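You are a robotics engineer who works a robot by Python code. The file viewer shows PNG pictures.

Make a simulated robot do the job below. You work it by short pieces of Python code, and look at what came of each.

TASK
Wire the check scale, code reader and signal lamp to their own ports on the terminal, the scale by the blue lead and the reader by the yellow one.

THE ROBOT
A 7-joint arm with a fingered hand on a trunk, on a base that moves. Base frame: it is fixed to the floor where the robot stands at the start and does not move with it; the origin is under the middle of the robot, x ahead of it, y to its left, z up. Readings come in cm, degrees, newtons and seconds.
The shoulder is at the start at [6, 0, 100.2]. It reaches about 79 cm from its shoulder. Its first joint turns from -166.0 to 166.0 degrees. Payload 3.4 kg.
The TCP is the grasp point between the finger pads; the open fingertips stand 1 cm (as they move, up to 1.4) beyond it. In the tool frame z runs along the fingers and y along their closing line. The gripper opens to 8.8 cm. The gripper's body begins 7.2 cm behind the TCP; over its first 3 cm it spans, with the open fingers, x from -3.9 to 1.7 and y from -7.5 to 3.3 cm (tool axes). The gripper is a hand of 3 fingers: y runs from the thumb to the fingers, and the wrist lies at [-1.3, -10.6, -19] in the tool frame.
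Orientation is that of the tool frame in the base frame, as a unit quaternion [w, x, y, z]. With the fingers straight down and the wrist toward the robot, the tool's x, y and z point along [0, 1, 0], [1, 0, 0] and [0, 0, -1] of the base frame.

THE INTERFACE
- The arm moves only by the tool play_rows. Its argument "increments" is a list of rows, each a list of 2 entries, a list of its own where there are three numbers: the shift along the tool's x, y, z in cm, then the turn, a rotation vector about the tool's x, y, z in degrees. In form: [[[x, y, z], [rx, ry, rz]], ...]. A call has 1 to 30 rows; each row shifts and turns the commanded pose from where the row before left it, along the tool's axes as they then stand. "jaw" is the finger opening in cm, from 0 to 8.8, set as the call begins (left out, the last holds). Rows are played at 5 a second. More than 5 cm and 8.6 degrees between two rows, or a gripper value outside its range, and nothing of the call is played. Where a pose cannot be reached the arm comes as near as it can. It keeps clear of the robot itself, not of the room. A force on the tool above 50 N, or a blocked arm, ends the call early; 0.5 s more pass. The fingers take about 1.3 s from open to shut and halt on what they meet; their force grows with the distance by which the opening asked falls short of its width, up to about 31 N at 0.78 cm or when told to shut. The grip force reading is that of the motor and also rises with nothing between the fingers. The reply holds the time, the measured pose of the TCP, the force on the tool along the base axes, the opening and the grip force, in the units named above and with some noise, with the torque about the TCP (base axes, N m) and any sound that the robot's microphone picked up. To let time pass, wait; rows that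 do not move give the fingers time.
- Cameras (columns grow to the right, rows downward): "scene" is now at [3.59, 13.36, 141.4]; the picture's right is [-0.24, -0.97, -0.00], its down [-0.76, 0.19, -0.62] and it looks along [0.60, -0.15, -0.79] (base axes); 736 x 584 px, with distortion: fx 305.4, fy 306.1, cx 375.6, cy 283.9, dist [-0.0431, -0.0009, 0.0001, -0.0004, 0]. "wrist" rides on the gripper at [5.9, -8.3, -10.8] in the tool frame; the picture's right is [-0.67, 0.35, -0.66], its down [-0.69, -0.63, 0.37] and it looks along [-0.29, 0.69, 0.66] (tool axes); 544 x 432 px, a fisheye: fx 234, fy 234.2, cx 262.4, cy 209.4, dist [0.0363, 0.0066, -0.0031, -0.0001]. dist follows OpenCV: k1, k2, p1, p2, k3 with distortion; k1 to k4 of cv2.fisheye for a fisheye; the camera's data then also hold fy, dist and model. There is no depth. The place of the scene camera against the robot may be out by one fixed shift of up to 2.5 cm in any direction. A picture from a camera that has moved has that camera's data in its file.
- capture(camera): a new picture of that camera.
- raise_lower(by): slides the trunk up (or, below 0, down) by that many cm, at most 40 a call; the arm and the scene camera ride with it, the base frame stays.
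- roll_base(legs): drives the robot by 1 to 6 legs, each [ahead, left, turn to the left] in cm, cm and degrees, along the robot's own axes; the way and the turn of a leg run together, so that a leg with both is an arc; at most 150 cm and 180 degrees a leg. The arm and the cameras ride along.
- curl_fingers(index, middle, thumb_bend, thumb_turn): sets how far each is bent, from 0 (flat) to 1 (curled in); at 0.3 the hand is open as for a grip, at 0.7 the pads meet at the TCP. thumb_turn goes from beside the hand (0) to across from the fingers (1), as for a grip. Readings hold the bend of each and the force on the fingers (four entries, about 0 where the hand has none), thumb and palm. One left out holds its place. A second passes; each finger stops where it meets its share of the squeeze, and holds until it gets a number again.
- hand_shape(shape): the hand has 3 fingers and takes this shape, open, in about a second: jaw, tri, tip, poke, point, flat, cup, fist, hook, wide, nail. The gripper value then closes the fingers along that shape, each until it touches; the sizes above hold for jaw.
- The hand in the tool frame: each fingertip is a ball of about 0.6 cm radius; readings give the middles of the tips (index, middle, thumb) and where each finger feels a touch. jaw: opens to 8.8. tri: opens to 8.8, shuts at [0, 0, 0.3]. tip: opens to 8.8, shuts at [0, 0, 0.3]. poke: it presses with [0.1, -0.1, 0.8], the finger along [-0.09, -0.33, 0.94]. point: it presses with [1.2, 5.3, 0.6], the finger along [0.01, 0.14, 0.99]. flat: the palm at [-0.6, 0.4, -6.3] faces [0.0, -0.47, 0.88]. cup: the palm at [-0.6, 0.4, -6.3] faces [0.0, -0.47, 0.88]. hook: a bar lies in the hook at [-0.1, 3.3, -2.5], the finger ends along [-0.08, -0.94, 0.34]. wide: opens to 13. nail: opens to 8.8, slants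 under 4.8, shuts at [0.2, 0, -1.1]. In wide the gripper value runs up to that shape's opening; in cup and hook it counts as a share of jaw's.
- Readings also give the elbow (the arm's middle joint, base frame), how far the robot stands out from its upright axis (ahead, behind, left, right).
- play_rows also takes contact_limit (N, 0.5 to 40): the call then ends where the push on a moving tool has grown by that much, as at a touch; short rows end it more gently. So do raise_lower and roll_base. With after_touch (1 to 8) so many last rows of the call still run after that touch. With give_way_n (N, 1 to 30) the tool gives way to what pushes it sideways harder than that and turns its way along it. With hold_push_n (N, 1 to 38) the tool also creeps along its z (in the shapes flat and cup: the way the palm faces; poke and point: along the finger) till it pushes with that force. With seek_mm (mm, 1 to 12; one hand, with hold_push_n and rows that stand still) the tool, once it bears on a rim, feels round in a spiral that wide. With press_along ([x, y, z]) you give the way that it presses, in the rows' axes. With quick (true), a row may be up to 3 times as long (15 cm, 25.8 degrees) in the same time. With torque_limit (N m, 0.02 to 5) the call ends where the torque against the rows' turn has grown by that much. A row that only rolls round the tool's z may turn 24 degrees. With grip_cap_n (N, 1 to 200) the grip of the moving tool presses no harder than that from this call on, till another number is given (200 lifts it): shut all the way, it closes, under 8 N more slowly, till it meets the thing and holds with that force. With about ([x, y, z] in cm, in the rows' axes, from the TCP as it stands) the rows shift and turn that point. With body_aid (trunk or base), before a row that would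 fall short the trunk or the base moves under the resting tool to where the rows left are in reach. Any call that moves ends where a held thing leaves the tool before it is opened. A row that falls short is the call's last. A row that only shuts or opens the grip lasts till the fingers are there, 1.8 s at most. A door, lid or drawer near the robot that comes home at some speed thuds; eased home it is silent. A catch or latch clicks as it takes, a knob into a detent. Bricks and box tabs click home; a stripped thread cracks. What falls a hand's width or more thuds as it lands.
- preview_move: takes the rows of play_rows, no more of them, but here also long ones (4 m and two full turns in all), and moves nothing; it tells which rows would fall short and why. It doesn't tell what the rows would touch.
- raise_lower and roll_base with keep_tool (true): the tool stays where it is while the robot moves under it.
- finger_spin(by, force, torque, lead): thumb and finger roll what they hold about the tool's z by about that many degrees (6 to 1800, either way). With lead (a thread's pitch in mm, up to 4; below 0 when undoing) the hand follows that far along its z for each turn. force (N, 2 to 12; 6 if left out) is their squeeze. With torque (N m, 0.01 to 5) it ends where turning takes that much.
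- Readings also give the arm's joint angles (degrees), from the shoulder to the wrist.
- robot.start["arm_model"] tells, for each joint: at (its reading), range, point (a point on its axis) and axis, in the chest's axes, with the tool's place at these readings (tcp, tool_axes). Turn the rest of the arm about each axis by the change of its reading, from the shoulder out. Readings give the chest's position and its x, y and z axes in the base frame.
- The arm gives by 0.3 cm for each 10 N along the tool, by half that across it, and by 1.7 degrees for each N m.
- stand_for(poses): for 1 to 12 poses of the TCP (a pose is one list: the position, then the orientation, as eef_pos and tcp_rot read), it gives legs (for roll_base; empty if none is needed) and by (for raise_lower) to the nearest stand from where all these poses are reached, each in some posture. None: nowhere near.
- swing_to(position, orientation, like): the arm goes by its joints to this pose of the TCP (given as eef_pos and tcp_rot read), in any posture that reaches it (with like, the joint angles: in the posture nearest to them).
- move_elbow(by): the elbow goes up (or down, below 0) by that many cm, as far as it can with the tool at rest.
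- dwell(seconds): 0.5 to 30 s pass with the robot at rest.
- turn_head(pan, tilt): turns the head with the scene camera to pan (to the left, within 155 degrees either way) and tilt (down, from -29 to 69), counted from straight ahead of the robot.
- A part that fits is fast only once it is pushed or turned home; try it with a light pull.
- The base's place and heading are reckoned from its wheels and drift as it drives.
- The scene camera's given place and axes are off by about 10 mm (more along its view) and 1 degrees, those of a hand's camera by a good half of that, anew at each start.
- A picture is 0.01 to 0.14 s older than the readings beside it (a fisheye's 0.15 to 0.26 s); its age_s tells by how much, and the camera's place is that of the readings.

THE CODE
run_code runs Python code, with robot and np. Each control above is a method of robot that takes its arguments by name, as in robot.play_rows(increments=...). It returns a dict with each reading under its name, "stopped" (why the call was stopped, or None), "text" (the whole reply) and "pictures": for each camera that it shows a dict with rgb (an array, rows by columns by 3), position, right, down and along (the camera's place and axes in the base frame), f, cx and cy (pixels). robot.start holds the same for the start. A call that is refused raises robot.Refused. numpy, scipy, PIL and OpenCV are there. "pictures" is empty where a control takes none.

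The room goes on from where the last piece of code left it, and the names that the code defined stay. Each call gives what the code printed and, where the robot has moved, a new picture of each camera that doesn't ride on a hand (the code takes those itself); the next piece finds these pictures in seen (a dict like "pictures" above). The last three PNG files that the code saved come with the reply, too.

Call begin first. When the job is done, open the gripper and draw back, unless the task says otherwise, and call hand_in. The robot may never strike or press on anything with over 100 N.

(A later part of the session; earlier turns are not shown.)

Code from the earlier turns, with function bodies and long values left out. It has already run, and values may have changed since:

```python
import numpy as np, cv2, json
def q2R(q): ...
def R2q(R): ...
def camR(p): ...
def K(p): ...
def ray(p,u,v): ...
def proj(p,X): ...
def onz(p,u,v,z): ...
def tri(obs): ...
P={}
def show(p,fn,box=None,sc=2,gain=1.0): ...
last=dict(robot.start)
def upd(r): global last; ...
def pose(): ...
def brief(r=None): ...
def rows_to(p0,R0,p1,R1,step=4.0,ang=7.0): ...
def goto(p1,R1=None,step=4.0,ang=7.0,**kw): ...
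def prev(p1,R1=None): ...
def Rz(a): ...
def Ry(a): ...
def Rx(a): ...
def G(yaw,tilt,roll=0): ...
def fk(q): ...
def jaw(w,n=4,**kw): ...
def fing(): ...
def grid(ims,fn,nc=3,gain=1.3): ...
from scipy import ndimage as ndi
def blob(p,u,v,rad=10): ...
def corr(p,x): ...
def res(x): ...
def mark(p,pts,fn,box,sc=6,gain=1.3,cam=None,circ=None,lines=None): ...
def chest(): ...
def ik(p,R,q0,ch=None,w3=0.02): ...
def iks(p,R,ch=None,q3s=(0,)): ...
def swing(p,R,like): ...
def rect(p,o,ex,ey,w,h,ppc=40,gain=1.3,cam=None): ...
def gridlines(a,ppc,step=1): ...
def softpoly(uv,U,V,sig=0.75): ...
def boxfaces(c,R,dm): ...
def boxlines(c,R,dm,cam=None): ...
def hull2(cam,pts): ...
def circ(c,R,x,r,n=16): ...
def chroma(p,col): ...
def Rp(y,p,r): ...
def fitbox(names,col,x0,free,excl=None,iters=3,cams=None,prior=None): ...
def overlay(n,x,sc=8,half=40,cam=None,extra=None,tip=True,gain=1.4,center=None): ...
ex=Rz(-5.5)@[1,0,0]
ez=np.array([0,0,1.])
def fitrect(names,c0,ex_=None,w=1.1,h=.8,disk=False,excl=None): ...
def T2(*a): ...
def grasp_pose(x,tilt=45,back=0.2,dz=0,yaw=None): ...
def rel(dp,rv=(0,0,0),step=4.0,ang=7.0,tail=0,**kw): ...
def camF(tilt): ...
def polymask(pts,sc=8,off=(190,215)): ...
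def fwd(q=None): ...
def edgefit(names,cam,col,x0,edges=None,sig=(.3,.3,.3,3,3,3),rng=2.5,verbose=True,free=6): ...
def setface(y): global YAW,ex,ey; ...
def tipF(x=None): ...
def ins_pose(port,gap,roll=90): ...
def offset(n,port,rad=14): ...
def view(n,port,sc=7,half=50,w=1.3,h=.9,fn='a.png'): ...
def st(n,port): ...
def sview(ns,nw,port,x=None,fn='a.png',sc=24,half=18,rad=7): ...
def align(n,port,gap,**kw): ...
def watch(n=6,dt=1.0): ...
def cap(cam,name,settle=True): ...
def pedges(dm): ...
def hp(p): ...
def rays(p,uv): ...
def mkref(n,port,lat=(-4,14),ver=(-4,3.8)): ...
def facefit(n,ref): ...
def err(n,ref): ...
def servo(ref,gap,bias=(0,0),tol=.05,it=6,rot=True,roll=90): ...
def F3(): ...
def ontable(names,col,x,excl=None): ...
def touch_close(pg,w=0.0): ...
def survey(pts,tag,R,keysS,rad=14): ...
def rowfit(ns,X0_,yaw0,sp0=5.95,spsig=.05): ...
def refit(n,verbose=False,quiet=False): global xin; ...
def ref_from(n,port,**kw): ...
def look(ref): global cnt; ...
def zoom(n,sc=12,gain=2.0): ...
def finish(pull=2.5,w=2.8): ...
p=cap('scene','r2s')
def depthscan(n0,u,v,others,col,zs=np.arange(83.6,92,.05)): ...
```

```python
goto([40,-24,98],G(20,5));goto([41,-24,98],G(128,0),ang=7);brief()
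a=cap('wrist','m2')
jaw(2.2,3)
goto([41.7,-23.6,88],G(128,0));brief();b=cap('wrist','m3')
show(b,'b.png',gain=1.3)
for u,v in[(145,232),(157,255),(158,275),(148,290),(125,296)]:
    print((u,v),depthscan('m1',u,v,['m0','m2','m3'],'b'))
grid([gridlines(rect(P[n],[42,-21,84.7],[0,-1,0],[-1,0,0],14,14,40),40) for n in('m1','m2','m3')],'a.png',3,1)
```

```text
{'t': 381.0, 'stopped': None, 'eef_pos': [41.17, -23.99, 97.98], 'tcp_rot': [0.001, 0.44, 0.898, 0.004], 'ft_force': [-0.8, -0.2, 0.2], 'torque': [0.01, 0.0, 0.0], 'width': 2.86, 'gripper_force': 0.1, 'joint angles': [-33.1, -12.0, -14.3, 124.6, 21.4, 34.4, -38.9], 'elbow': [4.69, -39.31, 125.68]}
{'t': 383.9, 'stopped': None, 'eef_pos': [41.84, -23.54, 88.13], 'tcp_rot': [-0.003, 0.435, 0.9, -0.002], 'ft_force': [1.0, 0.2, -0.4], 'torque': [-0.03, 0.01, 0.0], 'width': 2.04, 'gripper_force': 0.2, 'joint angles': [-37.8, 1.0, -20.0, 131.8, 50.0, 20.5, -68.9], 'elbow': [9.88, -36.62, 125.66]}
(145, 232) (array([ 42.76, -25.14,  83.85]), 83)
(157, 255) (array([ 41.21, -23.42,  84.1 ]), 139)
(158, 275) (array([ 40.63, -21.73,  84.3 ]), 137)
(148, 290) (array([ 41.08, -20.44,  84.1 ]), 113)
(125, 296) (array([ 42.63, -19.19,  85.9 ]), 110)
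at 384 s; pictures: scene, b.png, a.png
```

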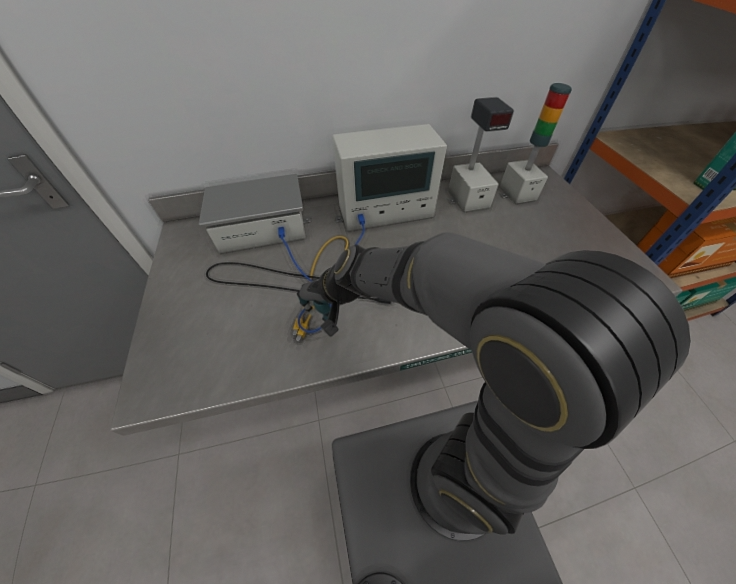

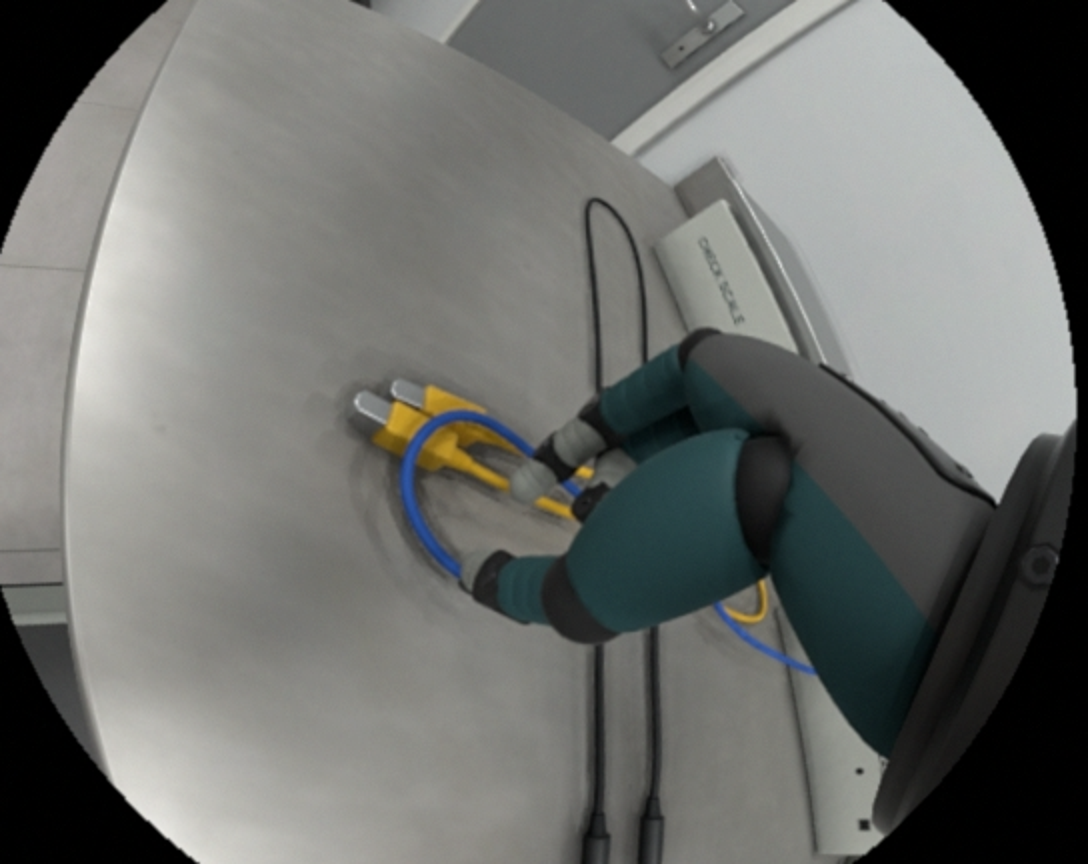

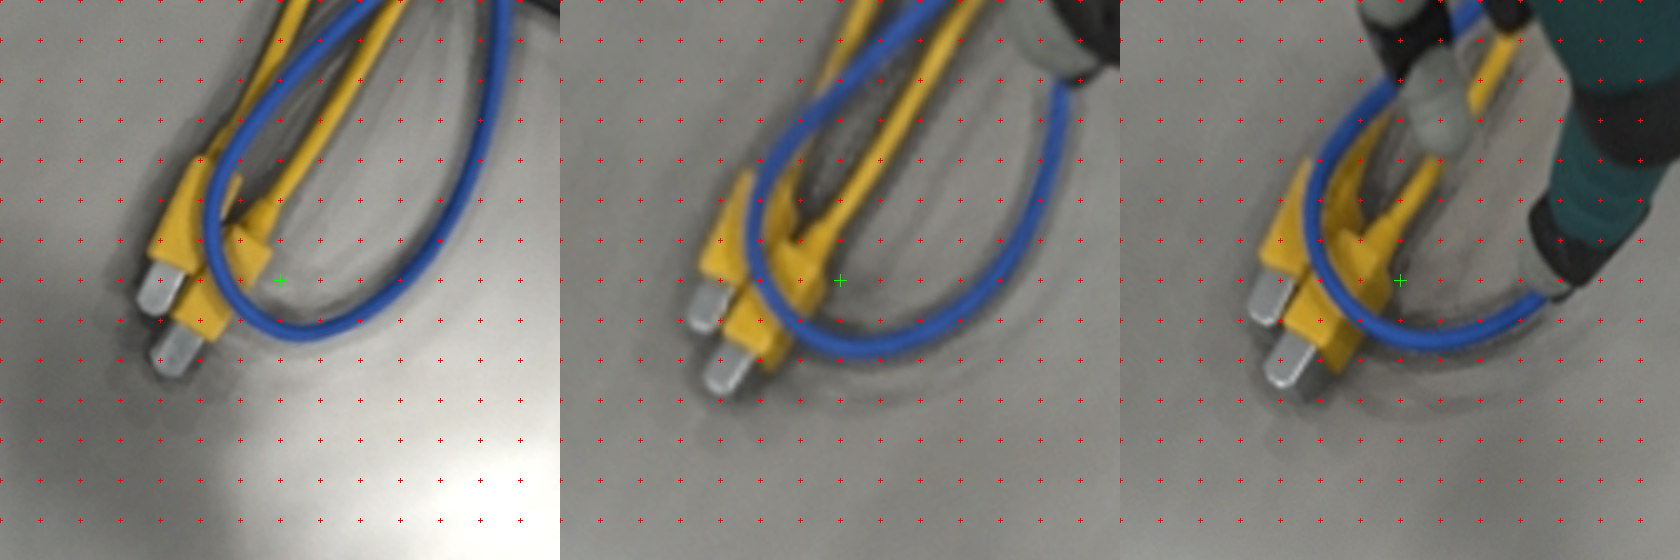

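```python
Rc_=G(112,0)
goto([40.85,-23.1,86.5],Rc_)
r=goto([40.85,-23.1,84.3],Rc_,step=.2,contact_limit=2.5);brief()
if r['stopped']: rel([0,0,.08])
a=cap('wrist','m4')
jaw(0,9,grip_cap_n=12);fing()
rel([0,0,3],step=.6);fing()
b=cap('wrist','m5');grid([a['rgb'],b['rgb']],'a.png',2)
```

```text
STOP stopped in row 10: the force on the tool changed by as much as was asked; the commanded pose now lies on the row's line, as far along as the tool got
{'t': 388.4, 'stopped': "stopped in row 10: the force on the tool changed by as much as was asked; the commanded pose now lies on the row's line, as far along as the tool got", 'eef_pos': [40.86, -23.23, 84.55], 'tcp_rot': [0.001, 0.561, 0.828, -0.004], 'ft_force': [-1.2, 0.4, 2.2], 'torque': [0.02, 0.06, -0.01], 'width': 2.18, 'gripper_force': 0.0, 'joint angles': [-33.1, 3.3, -8.0, 137.6, 23.8, 2.8, -25.1], 'elbow': [10.88, -35.54, 125.38]}
{'shape': 'tip', 'width': 0.0, 'gripper_force': 11.9, 'bend': [0.7, 1.0, 0.32, 1.0], 'finger forces': [0.0, 0.0, 0.0, 0.0, 0.1, 0.1], 'fingertips': [[0.09, 0.21, 0.3], [-0.87, -0.23, -4.83], [-0.1, -0.34, 0.42]]} {}
{'shape': 'tip', 'width': 0.0, 'gripper_force': 12.2, 'bend': [0.7, 1.0, 0.32, 1.0], 'finger forces': [0.1, 0.0, 0.0, 0.0, 0.0, 0.0], 'fingertips': [[0.09, 0.21, 0.3], [-0.79, -0.14, -4.9], [-0.1, -0.34, 0.42]]} {}
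at 394 s; pictures: scene, a.png
```

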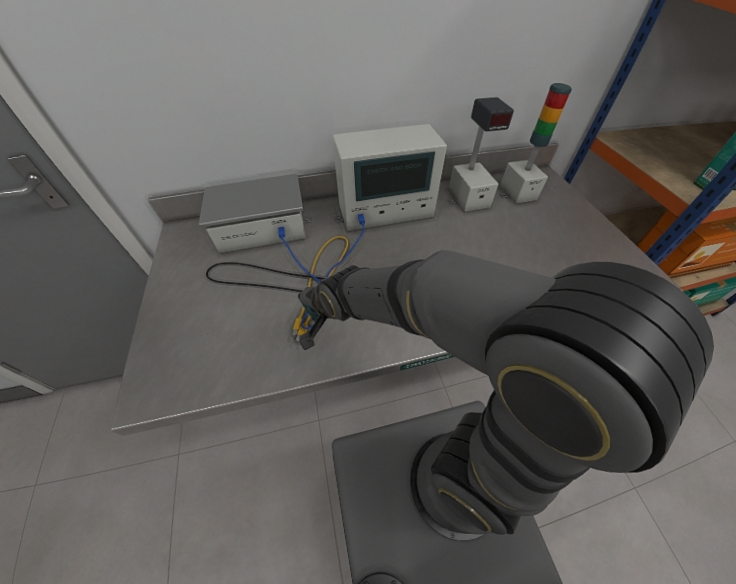

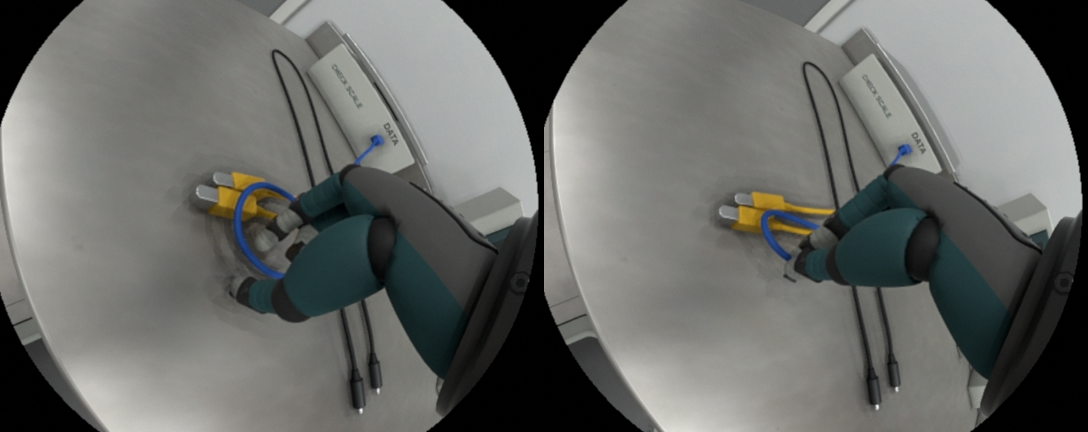

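```python
rel([0,0,2],step=.5);fing()
b=cap('wrist','m6')
grid([cv2.resize(P[n]['rgb'][170:320,170:350],None,fx=5,fy=5,interpolation=cv2.INTER_CUBIC) for n in('m5','m6')],'a.png',2,1.5)
```

```text
{'shape': 'tip', 'width': 0.0, 'gripper_force': 11.6, 'bend': [0.7, 1.0, 0.32, 1.0], 'finger forces': [0.1, 0.0, 0.1, 0.0, 0.1, 0.0], 'fingertips': [[0.09, 0.21, 0.3], [-0.79, -0.14, -4.9], [-0.1, -0.34, 0.42]]} {}
at 396 s; pictures: scene, a.png
```

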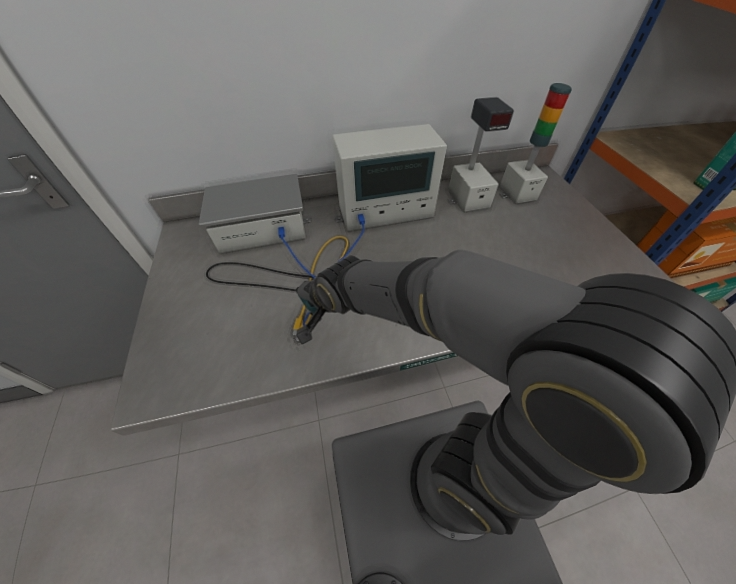

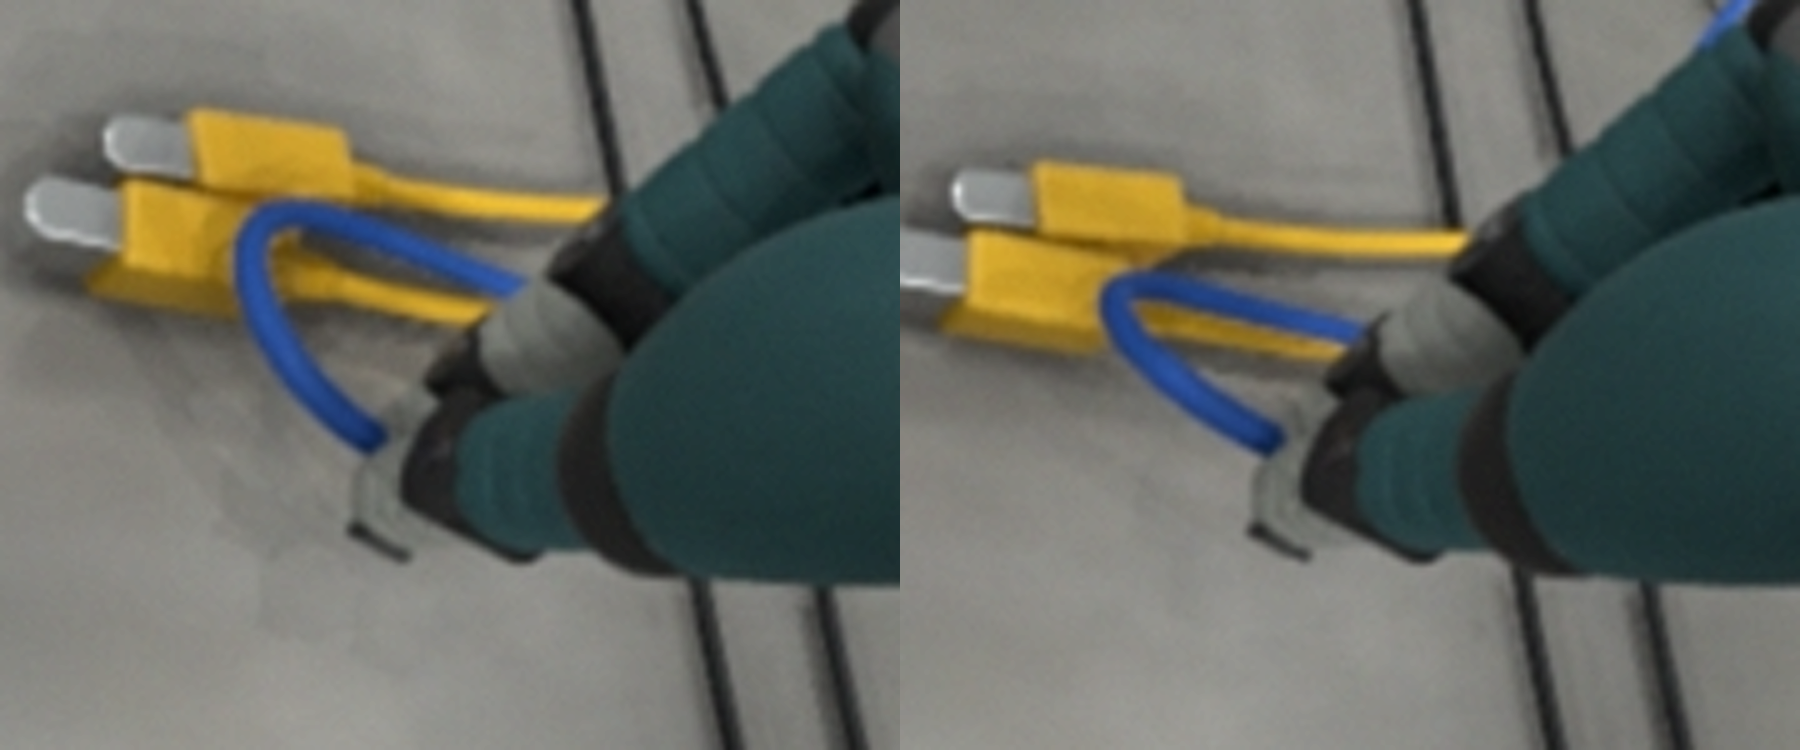

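```python
goto([43,-21,92],G(105,0),step=1,contact_limit=3)
goto([49.5,-13,91],G(80,0),step=1,ang=4,contact_limit=3);print(last['ft_force'])
a=cap('wrist','m7')
goto([49.5,-13,85.2],G(80,0),step=1,contact_limit=3);print(last['ft_force'])
jaw(2.5,6)
rel([0,0,8],step=1.5);b=cap('wrist','m8')
goto([42,-24,98],G(130,20));c=cap('wrist','m9')
grid([a['rgb'],b['rgb']],'a.png',2);show(c,'b.png',gain=1.3)
```

```text
[-0.2, -0.1, 0.4]
[-1.0, 0.4, -0.5]
at 413 s; pictures: scene, a.png, b.png
```

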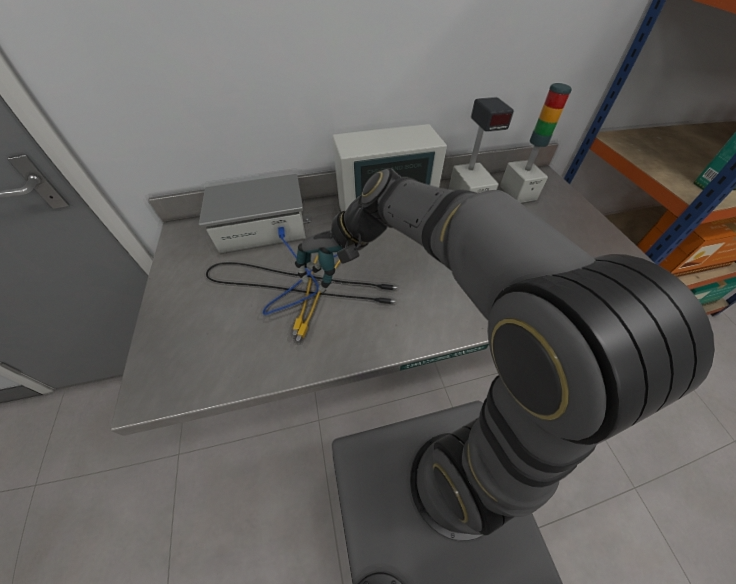

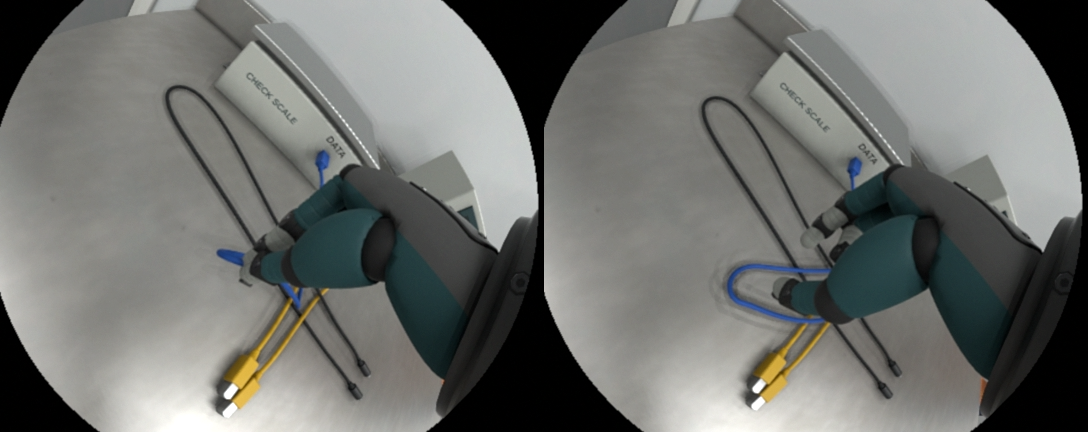

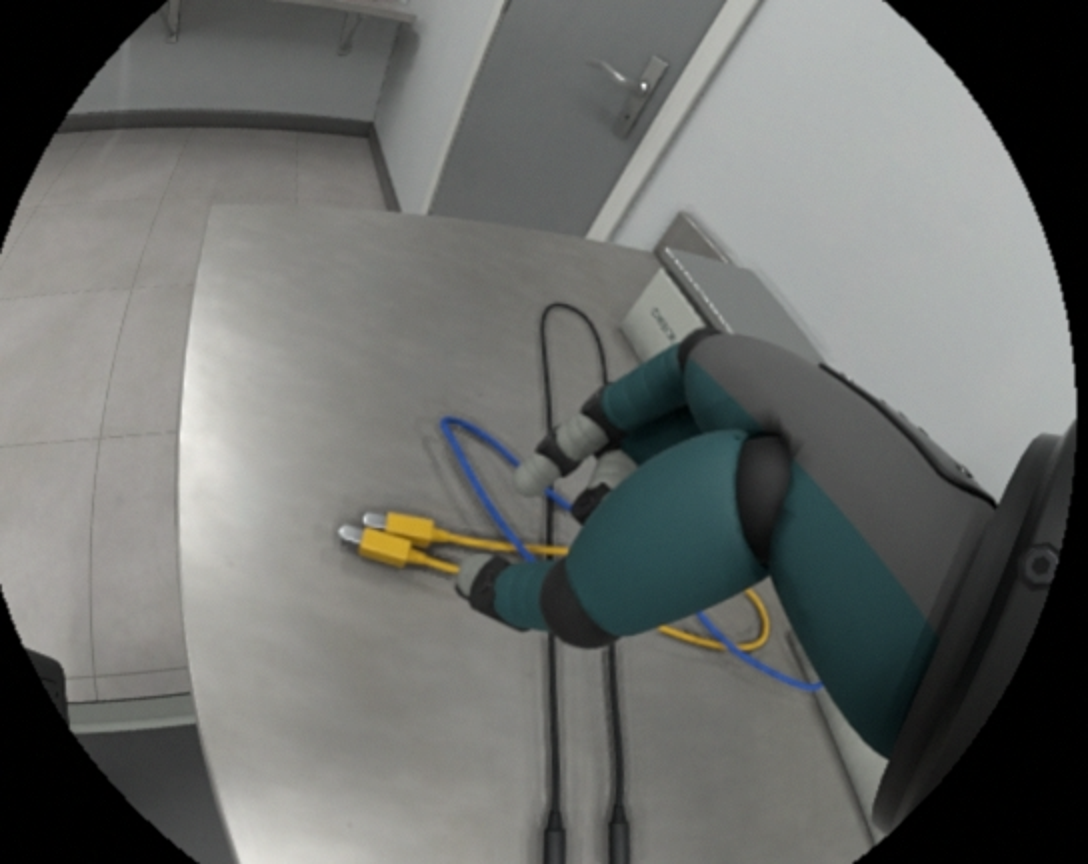

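```python
jaw(1.8,3)
goto([40.5,-21,89],G(147,10));brief();c=cap('wrist','m10')
grid([gridlines(rect(P[n],[41,-19,84.9],[0,-1,0],[-1,0,0],10,10,70),70) for n in('m9','m10')],'a.png',2,1);fing()
```

```text
{'t': 415.4, 'stopped': None, 'eef_pos': [40.58, -21.01, 88.82], 'tcp_rot': [-0.085, 0.286, 0.954, 0.022], 'ft_force': [-0.2, 0.3, 0.4], 'torque': [0.0, -0.01, -0.01], 'width': 1.91, 'gripper_force': 0.0, 'joint angles': [-15.1, 8.2, -0.8, 122.4, 53.1, 42.2, -82.6], 'elbow': [13.29, -36.53, 124.76]}
{'shape': 'tip', 'width': 1.91, 'gripper_force': 0.0, 'bend': [0.61, 0.93, 0.61, 1.0], 'finger forces': [0.0, 0.0, 0.1, 0.1, 0.0, 0.0], 'fingertips': [[0.05, 1.45, 0.26], [-0.74, -0.42, -3.87], [0.01, -1.57, 0.21]]} {}
at 416 s; pictures: scene, a.png
```

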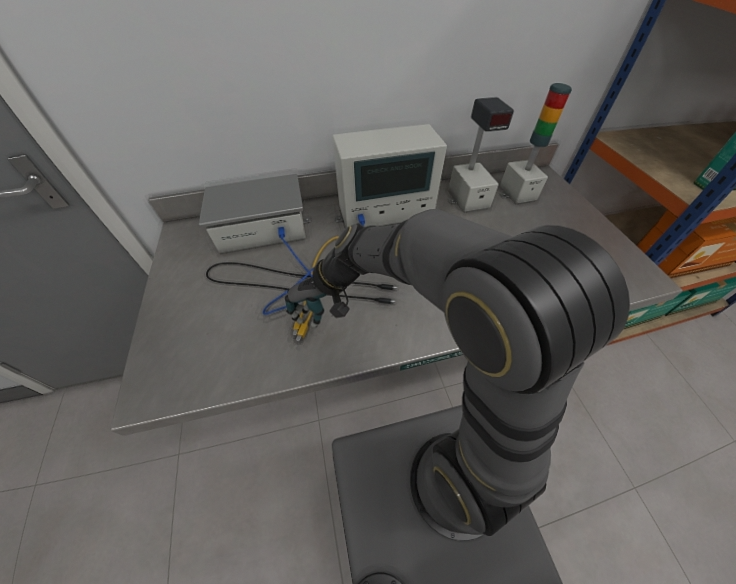

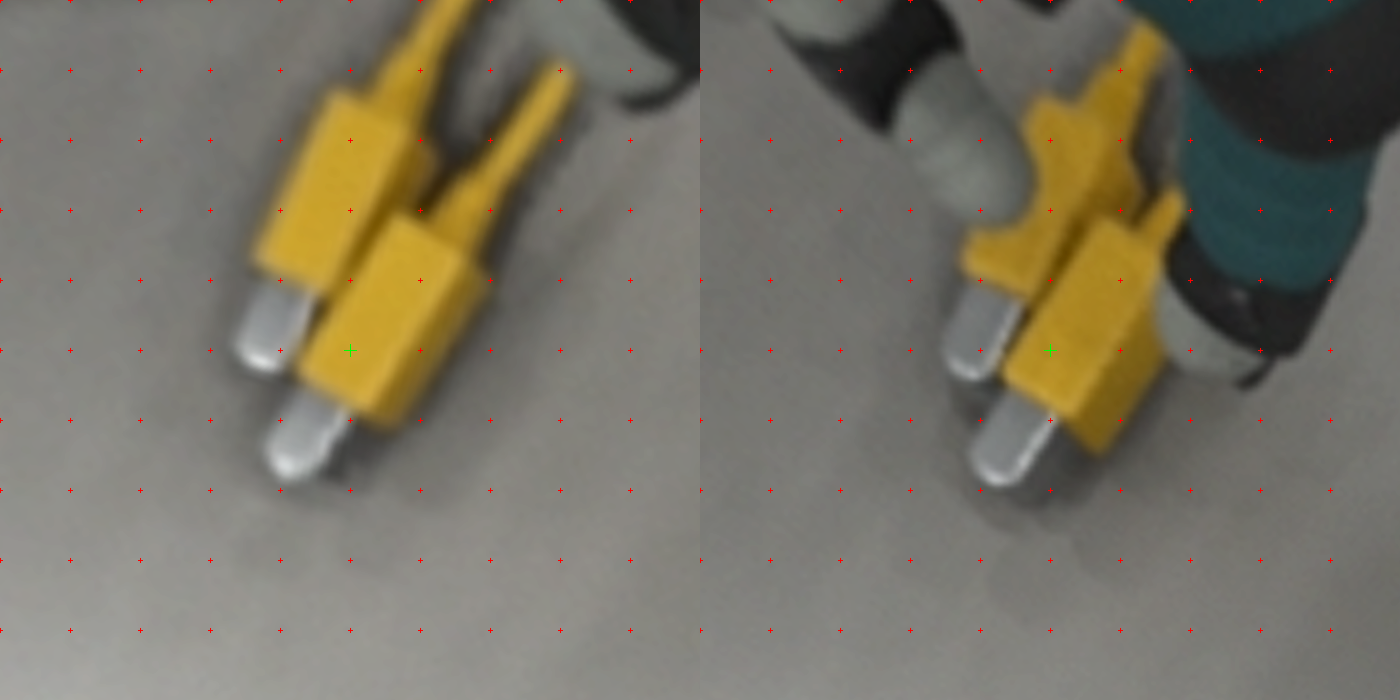

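```python
Ry_=G(153,10);pc=np.array([39.45,-18.42,84.3])+Ry_[:,1]*(-.25)
goto(pc+[0,0,2],Ry_,step=1)
r=goto(pc,Ry_,step=.2,contact_limit=2.5);brief();print(last.get('touch'))
if r['stopped']: rel([0,0,.1])
a=cap('wrist','m11')
jaw(0,9,grip_cap_n=16);fing()
rel([0,0,.5],step=.25);b=cap('wrist','m12');fing()
grid([cv2.resize(P[n]['rgb'][190:330,190:350],None,fx=5,fy=5,interpolation=cv2.INTER_CUBIC) for n in('m11','m12')],'a.png',2,1.5)
```

```text
{'t': 419.5, 'stopped': None, 'eef_pos': [39.11, -18.47, 84.52], 'tcp_rot': [-0.085, 0.231, 0.969, 0.022], 'ft_force': [1.5, 0.1, 1.7], 'torque': [0.01, -0.01, -0.02], 'width': 1.98, 'gripper_force': 0.1, 'joint angles': [-15.5, 15.0, 2.7, 123.7, 60.2, 38.8, -94.7], 'elbow': [15.88, -35.59, 123.99]}
[[-0.38, 1.66, 0.84], None, [-0.47, -1.7, 0.9]]
{'shape': 'tip', 'width': 0.0, 'gripper_force': 15.8, 'bend': [0.71, 1.0, 0.72, 1.0], 'finger forces': [0.0, 0.1, 0.1, 0.0, 0.0, 0.0], 'fingertips': [[0.16, 0.15, 0.3], [-0.74, -0.27, -4.93], [-0.34, -0.27, 0.14]]} {}
{'shape': 'tip', 'width': 0.0, 'gripper_force': 15.8, 'bend': [0.71, 1.0, 0.72, 1.0], 'finger forces': [0.0, 0.0, 0.0, 0.0, 0.0, 0.1], 'fingertips': [[0.16, 0.15, 0.3], [-0.68, -0.33, -4.99], [-0.34, -0.27, 0.14]]} {}
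at 424 s; pictures: scene, a.png
```

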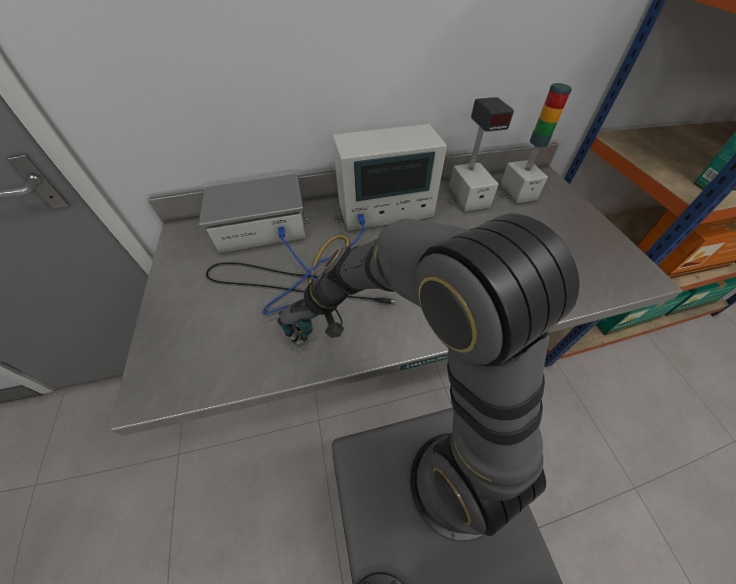

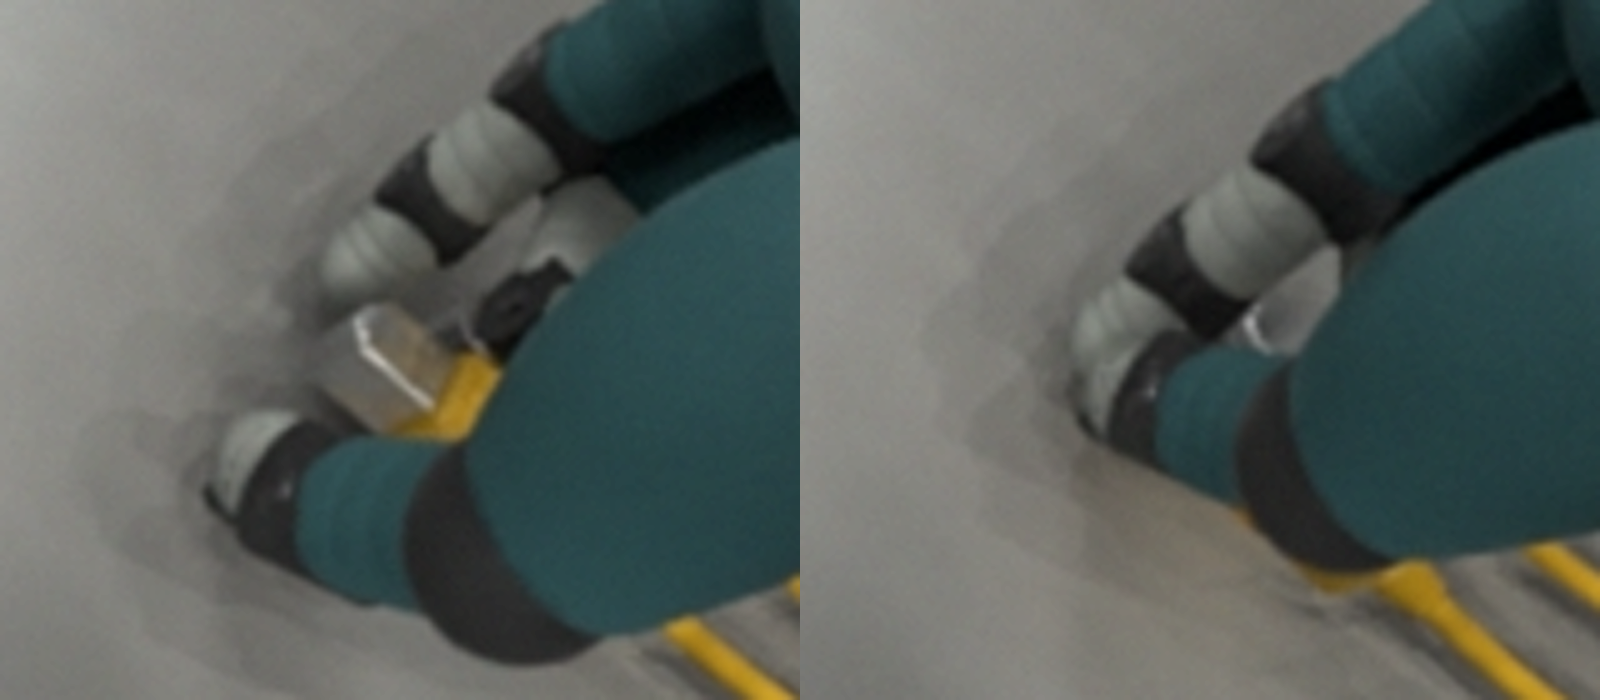

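```python
jaw(1.8,5);rel([0,0,2],step=1)
goto([40,-22,89.5],G(147,10));c=cap('wrist','m13')
grid([gridlines(rect(P[n],[41,-19,84.9],[0,-1,0],[-1,0,0],10,10,70),70) for n in('m10','m13')],'a.png',2,1);fing()
```

```text
{'shape': 'tip', 'width': 1.78, 'gripper_force': 0.1, 'bend': [0.61, 0.93, 0.62, 1.0], 'finger forces': [0.1, 0.1, 0.0, 0.0, 0.0, 0.0], 'fingertips': [[0.02, 1.53, 0.44], [-0.7, -0.38, -4.0], [0.0, -1.45, 0.2]]} {}
at 428 s; pictures: scene, a.png
```

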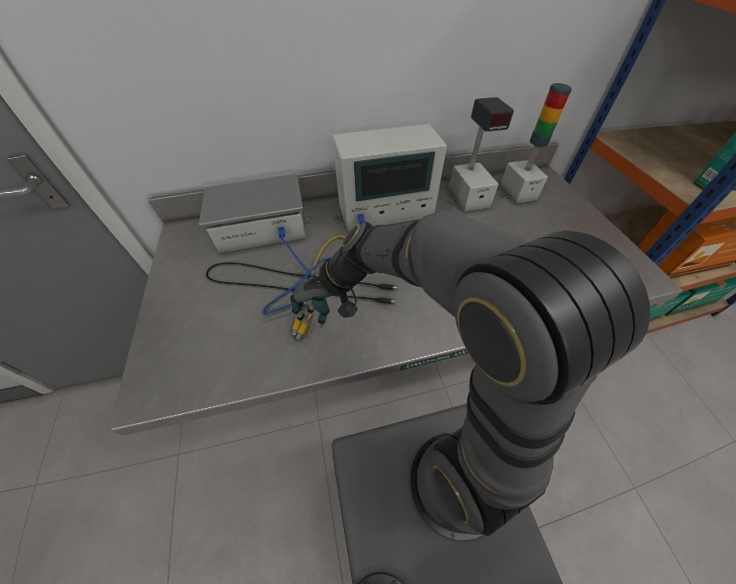

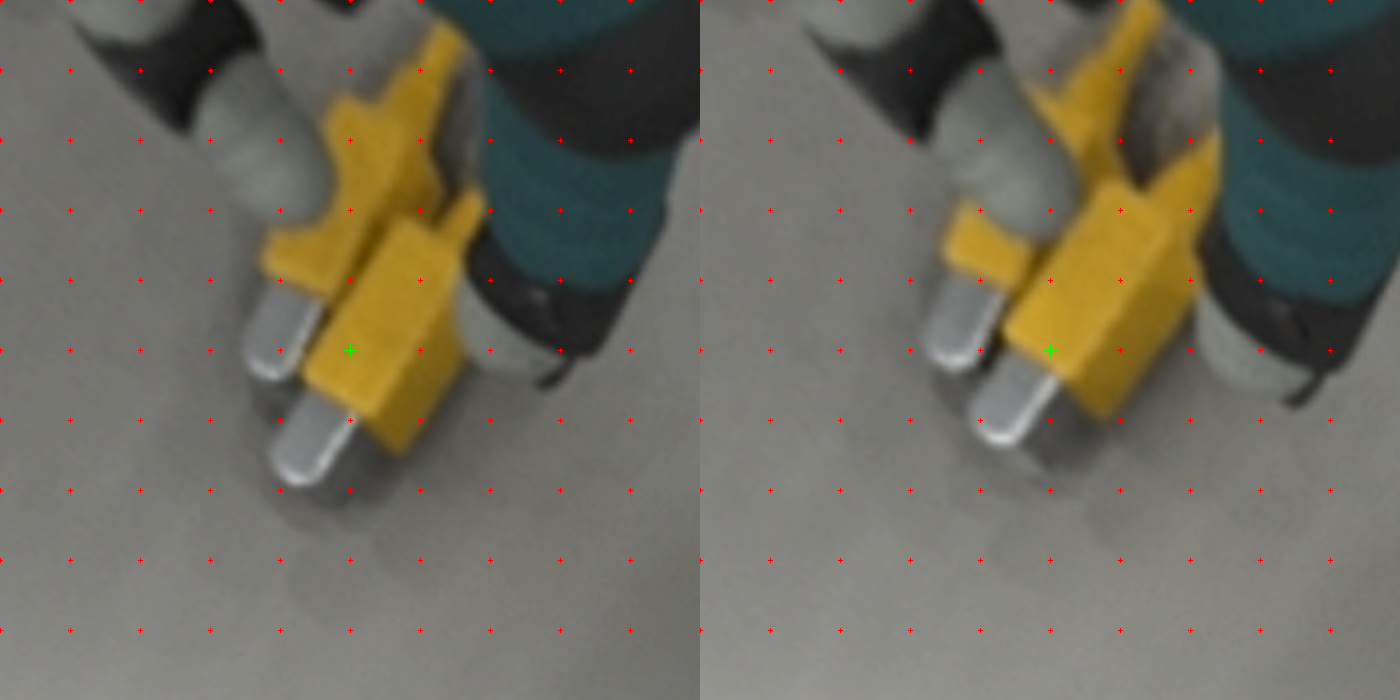

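```python
jaw(0.0,6,grip_cap_n=8)
Rv=G(147,0);pc=np.array([42.0,-19.65,85.4]);side=Rz(147)[:,1]
goto(pc+[0,0,2.2],Rv,step=1);a=cap('wrist','m14')
r=goto(pc,Rv,step=.12,contact_limit=1.5);brief();print(last.get('touch'))
p0,R0=pose();rows=rows_to(p0,R0,p0+side*4,R0,step=.3)
r=upd(robot.play_rows(increments=rows,hold_push_n=2));brief();print(last.get('touch'))
rel([0,0,3],step=1);goto([39,-24,91],G(147,10));c=cap('wrist','m15')
grid([gridlines(rect(P[n],[41,-21,84.9],[0,-1,0],[-1,0,0],14,14,50),50) for n in('m14','m15')],'a.png',2,1)
```

```text
STOP stopped in row 16: the force on the tool changed by as much as was asked; the commanded pose now lies on the row's line, as far along as the tool got
off by [-0.05 -0.04  0.64] 0.3
{'t': 436.2, 'stopped': "stopped in row 16: the force on the tool changed by as much as was asked; the commanded pose now lies on the row's line, as far along as the tool got", 'eef_pos': [41.95, -19.69, 86.04], 'tcp_rot': [0.001, 0.286, 0.958, 0.001], 'ft_force': [0.4, 0.0, 1.7], 'torque': [0.02, 0.0, 0.0], 'width': 0.0, 'gripper_force': 8.4, 'joint angles': [-16.5, 10.2, 3.5, 125.4, 58.8, 27.5, -91.6], 'elbow': [14.12, -35.88, 124.6]}
None
{'t': 439.6, 'stopped': None, 'eef_pos': [39.82, -23.12, 85.33], 'tcp_rot': [0.001, 0.286, 0.958, 0.0], 'ft_force': [-0.5, 0.3, 0.2], 'torque': [-0.02, 0.0, 0.01], 'width': 0.0, 'gripper_force': 7.6, 'joint angles': [-12.5, 5.9, 2.1, 132.4, 62.8, 29.8, -100.4], 'elbow': [12.14, -36.74, 125.27]}
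None
at 443 s; pictures: scene, a.png
```

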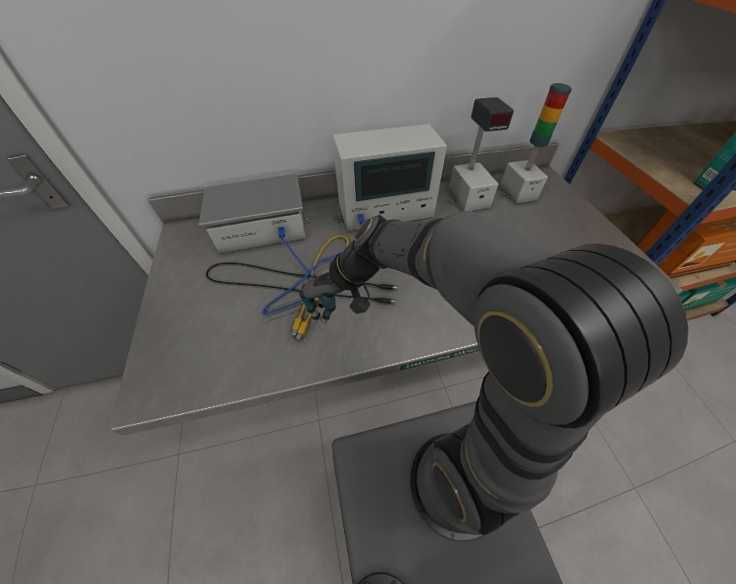

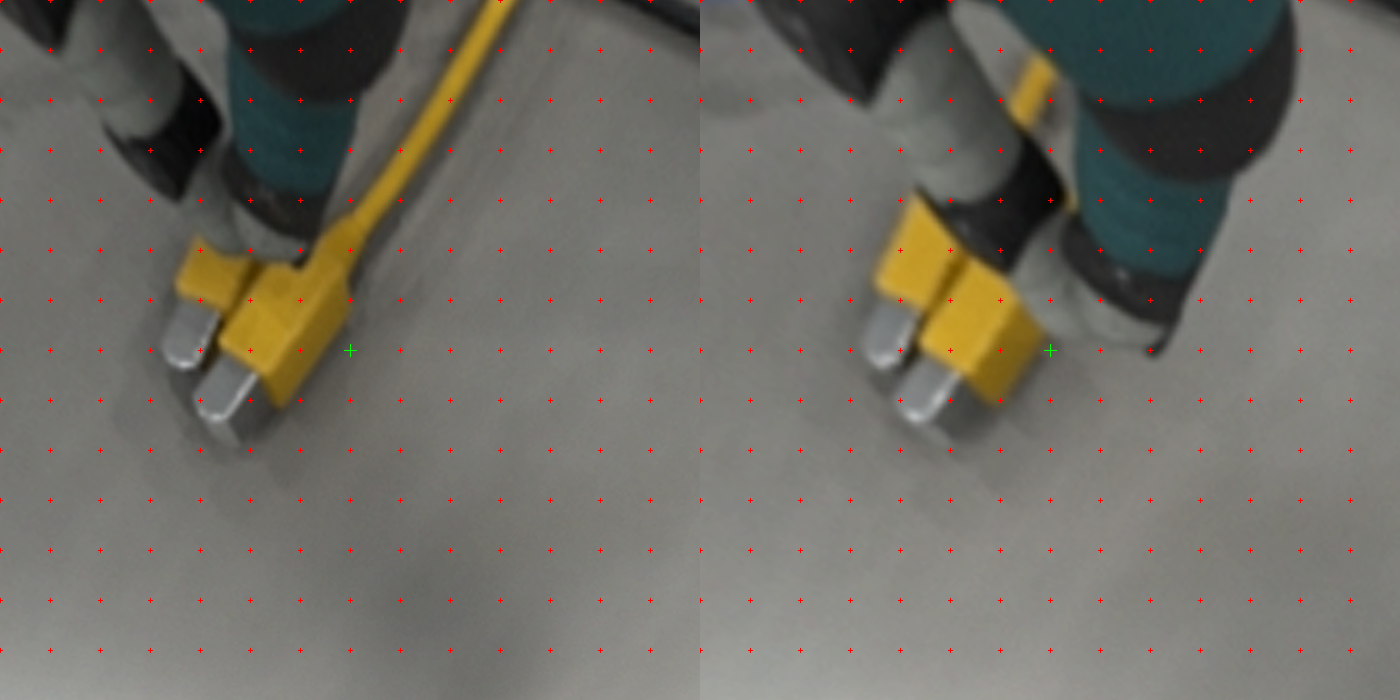

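```python
jaw(1.4,4)
goto([50,-20,92],G(147,0));c=cap('wrist','m16');fing()
grid([gridlines(rect(P[n],[44,-21,84.2],[0,-1,0],[-1,0,0],14,14,60),60) for n in('m16',)],'a.png',1,1)
```

```text
{'shape': 'tip', 'width': 1.61, 'gripper_force': 0.0, 'bend': [0.64, 0.93, 0.63, 1.0], 'finger forces': [0.0, 0.0, 0.1, 0.0, 0.0, 0.0], 'fingertips': [[0.07, 1.19, 0.23], [-0.72, -0.27, -3.99], [-0.04, -1.31, 0.12]]} {}
at 446 s; pictures: scene, a.png
```

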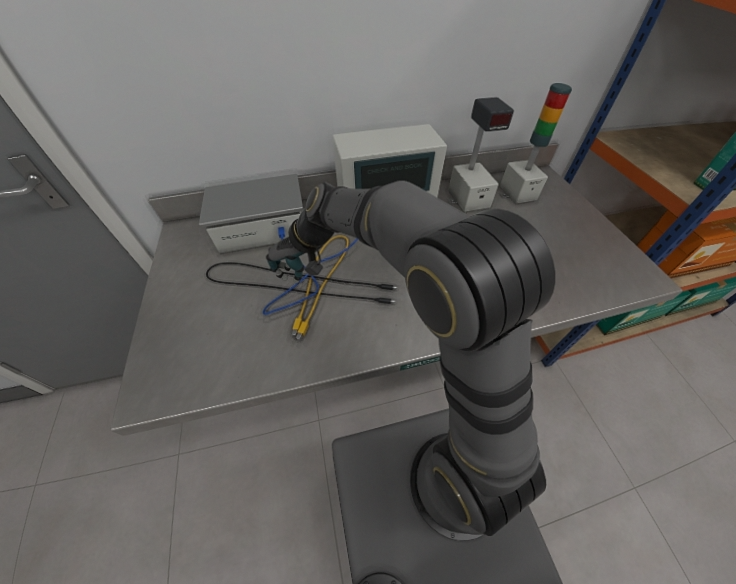

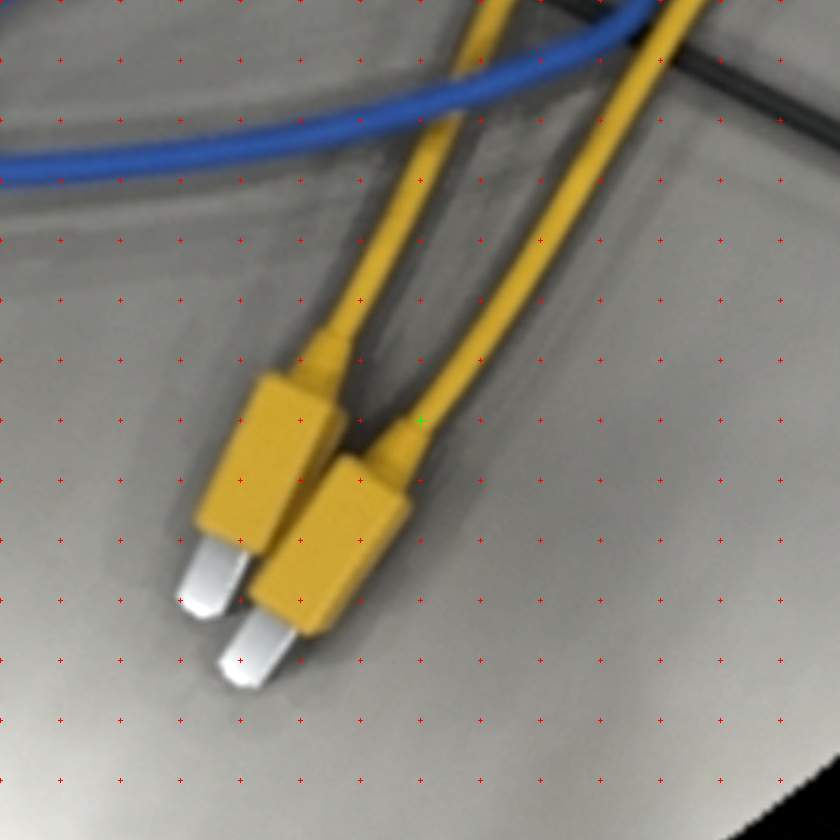

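```python
Rv=G(146,0);pc=np.array([44.85,-21.9,84.3])
goto(pc+[0,0,2],Rv,step=1);goto(pc+[0,0,1.8],Rv);a=cap('wrist','m17')
r=goto(pc,Rv,step=.15,contact_limit=2);brief();print(last.get('touch'))
if r['stopped']: rel([0,0,.06])
jaw(0,8,grip_cap_n=14);fing()
rel([0,0,.6],step=.3);b=cap('wrist','m18')
goto(pose()[0]+[-3,-5,0],G(152,0),step=.5,contact_limit=3);c=cap('wrist','m19')
grid([cv2.resize(P[n]['rgb'][150:330,150:350],None,fx=3,fy=3,interpolation=cv2.INTER_CUBIC) for n in('m17','m18','m19')],'a.png',3,1.5)
```

```text
STOP stopped in row 13: the force on the tool changed by as much as was asked; the commanded pose now lies on the row's line, as far along as the tool got
{'t': 453.3, 'stopped': "stopped in row 13: the force on the tool changed by as much as was asked; the commanded pose now lies on the row's line, as far along as the tool got", 'eef_pos': [44.93, -22.09, 84.32], 'tcp_rot': [0.0, 0.29, 0.957, -0.002], 'ft_force': [0.3, -0.3, -0.3], 'torque': [-0.02, 0.0, -0.03], 'width': 1.29, 'gripper_force': 7.6, 'joint angles': [-9.5, 16.7, 6.1, 119.9, 57.5, 28.8, -94.7], 'elbow': [17.04, -36.15, 123.7]}
None
{'shape': 'tip', 'width': 0.0, 'gripper_force': 14.0, 'bend': [0.66, 1.0, 0.7, 1.0], 'finger forces': [0.1, 0.1, 0.1, 0.0, 2.1, 0.0], 'fingertips': [[0.1, 0.5, 0.47], [-0.68, -0.19, -4.87], [0.0, -0.64, 0.47]]} {'touch': [None, None, [0.35, -1.05, 1.1]]}
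at 461 s; pictures: scene, a.png
```

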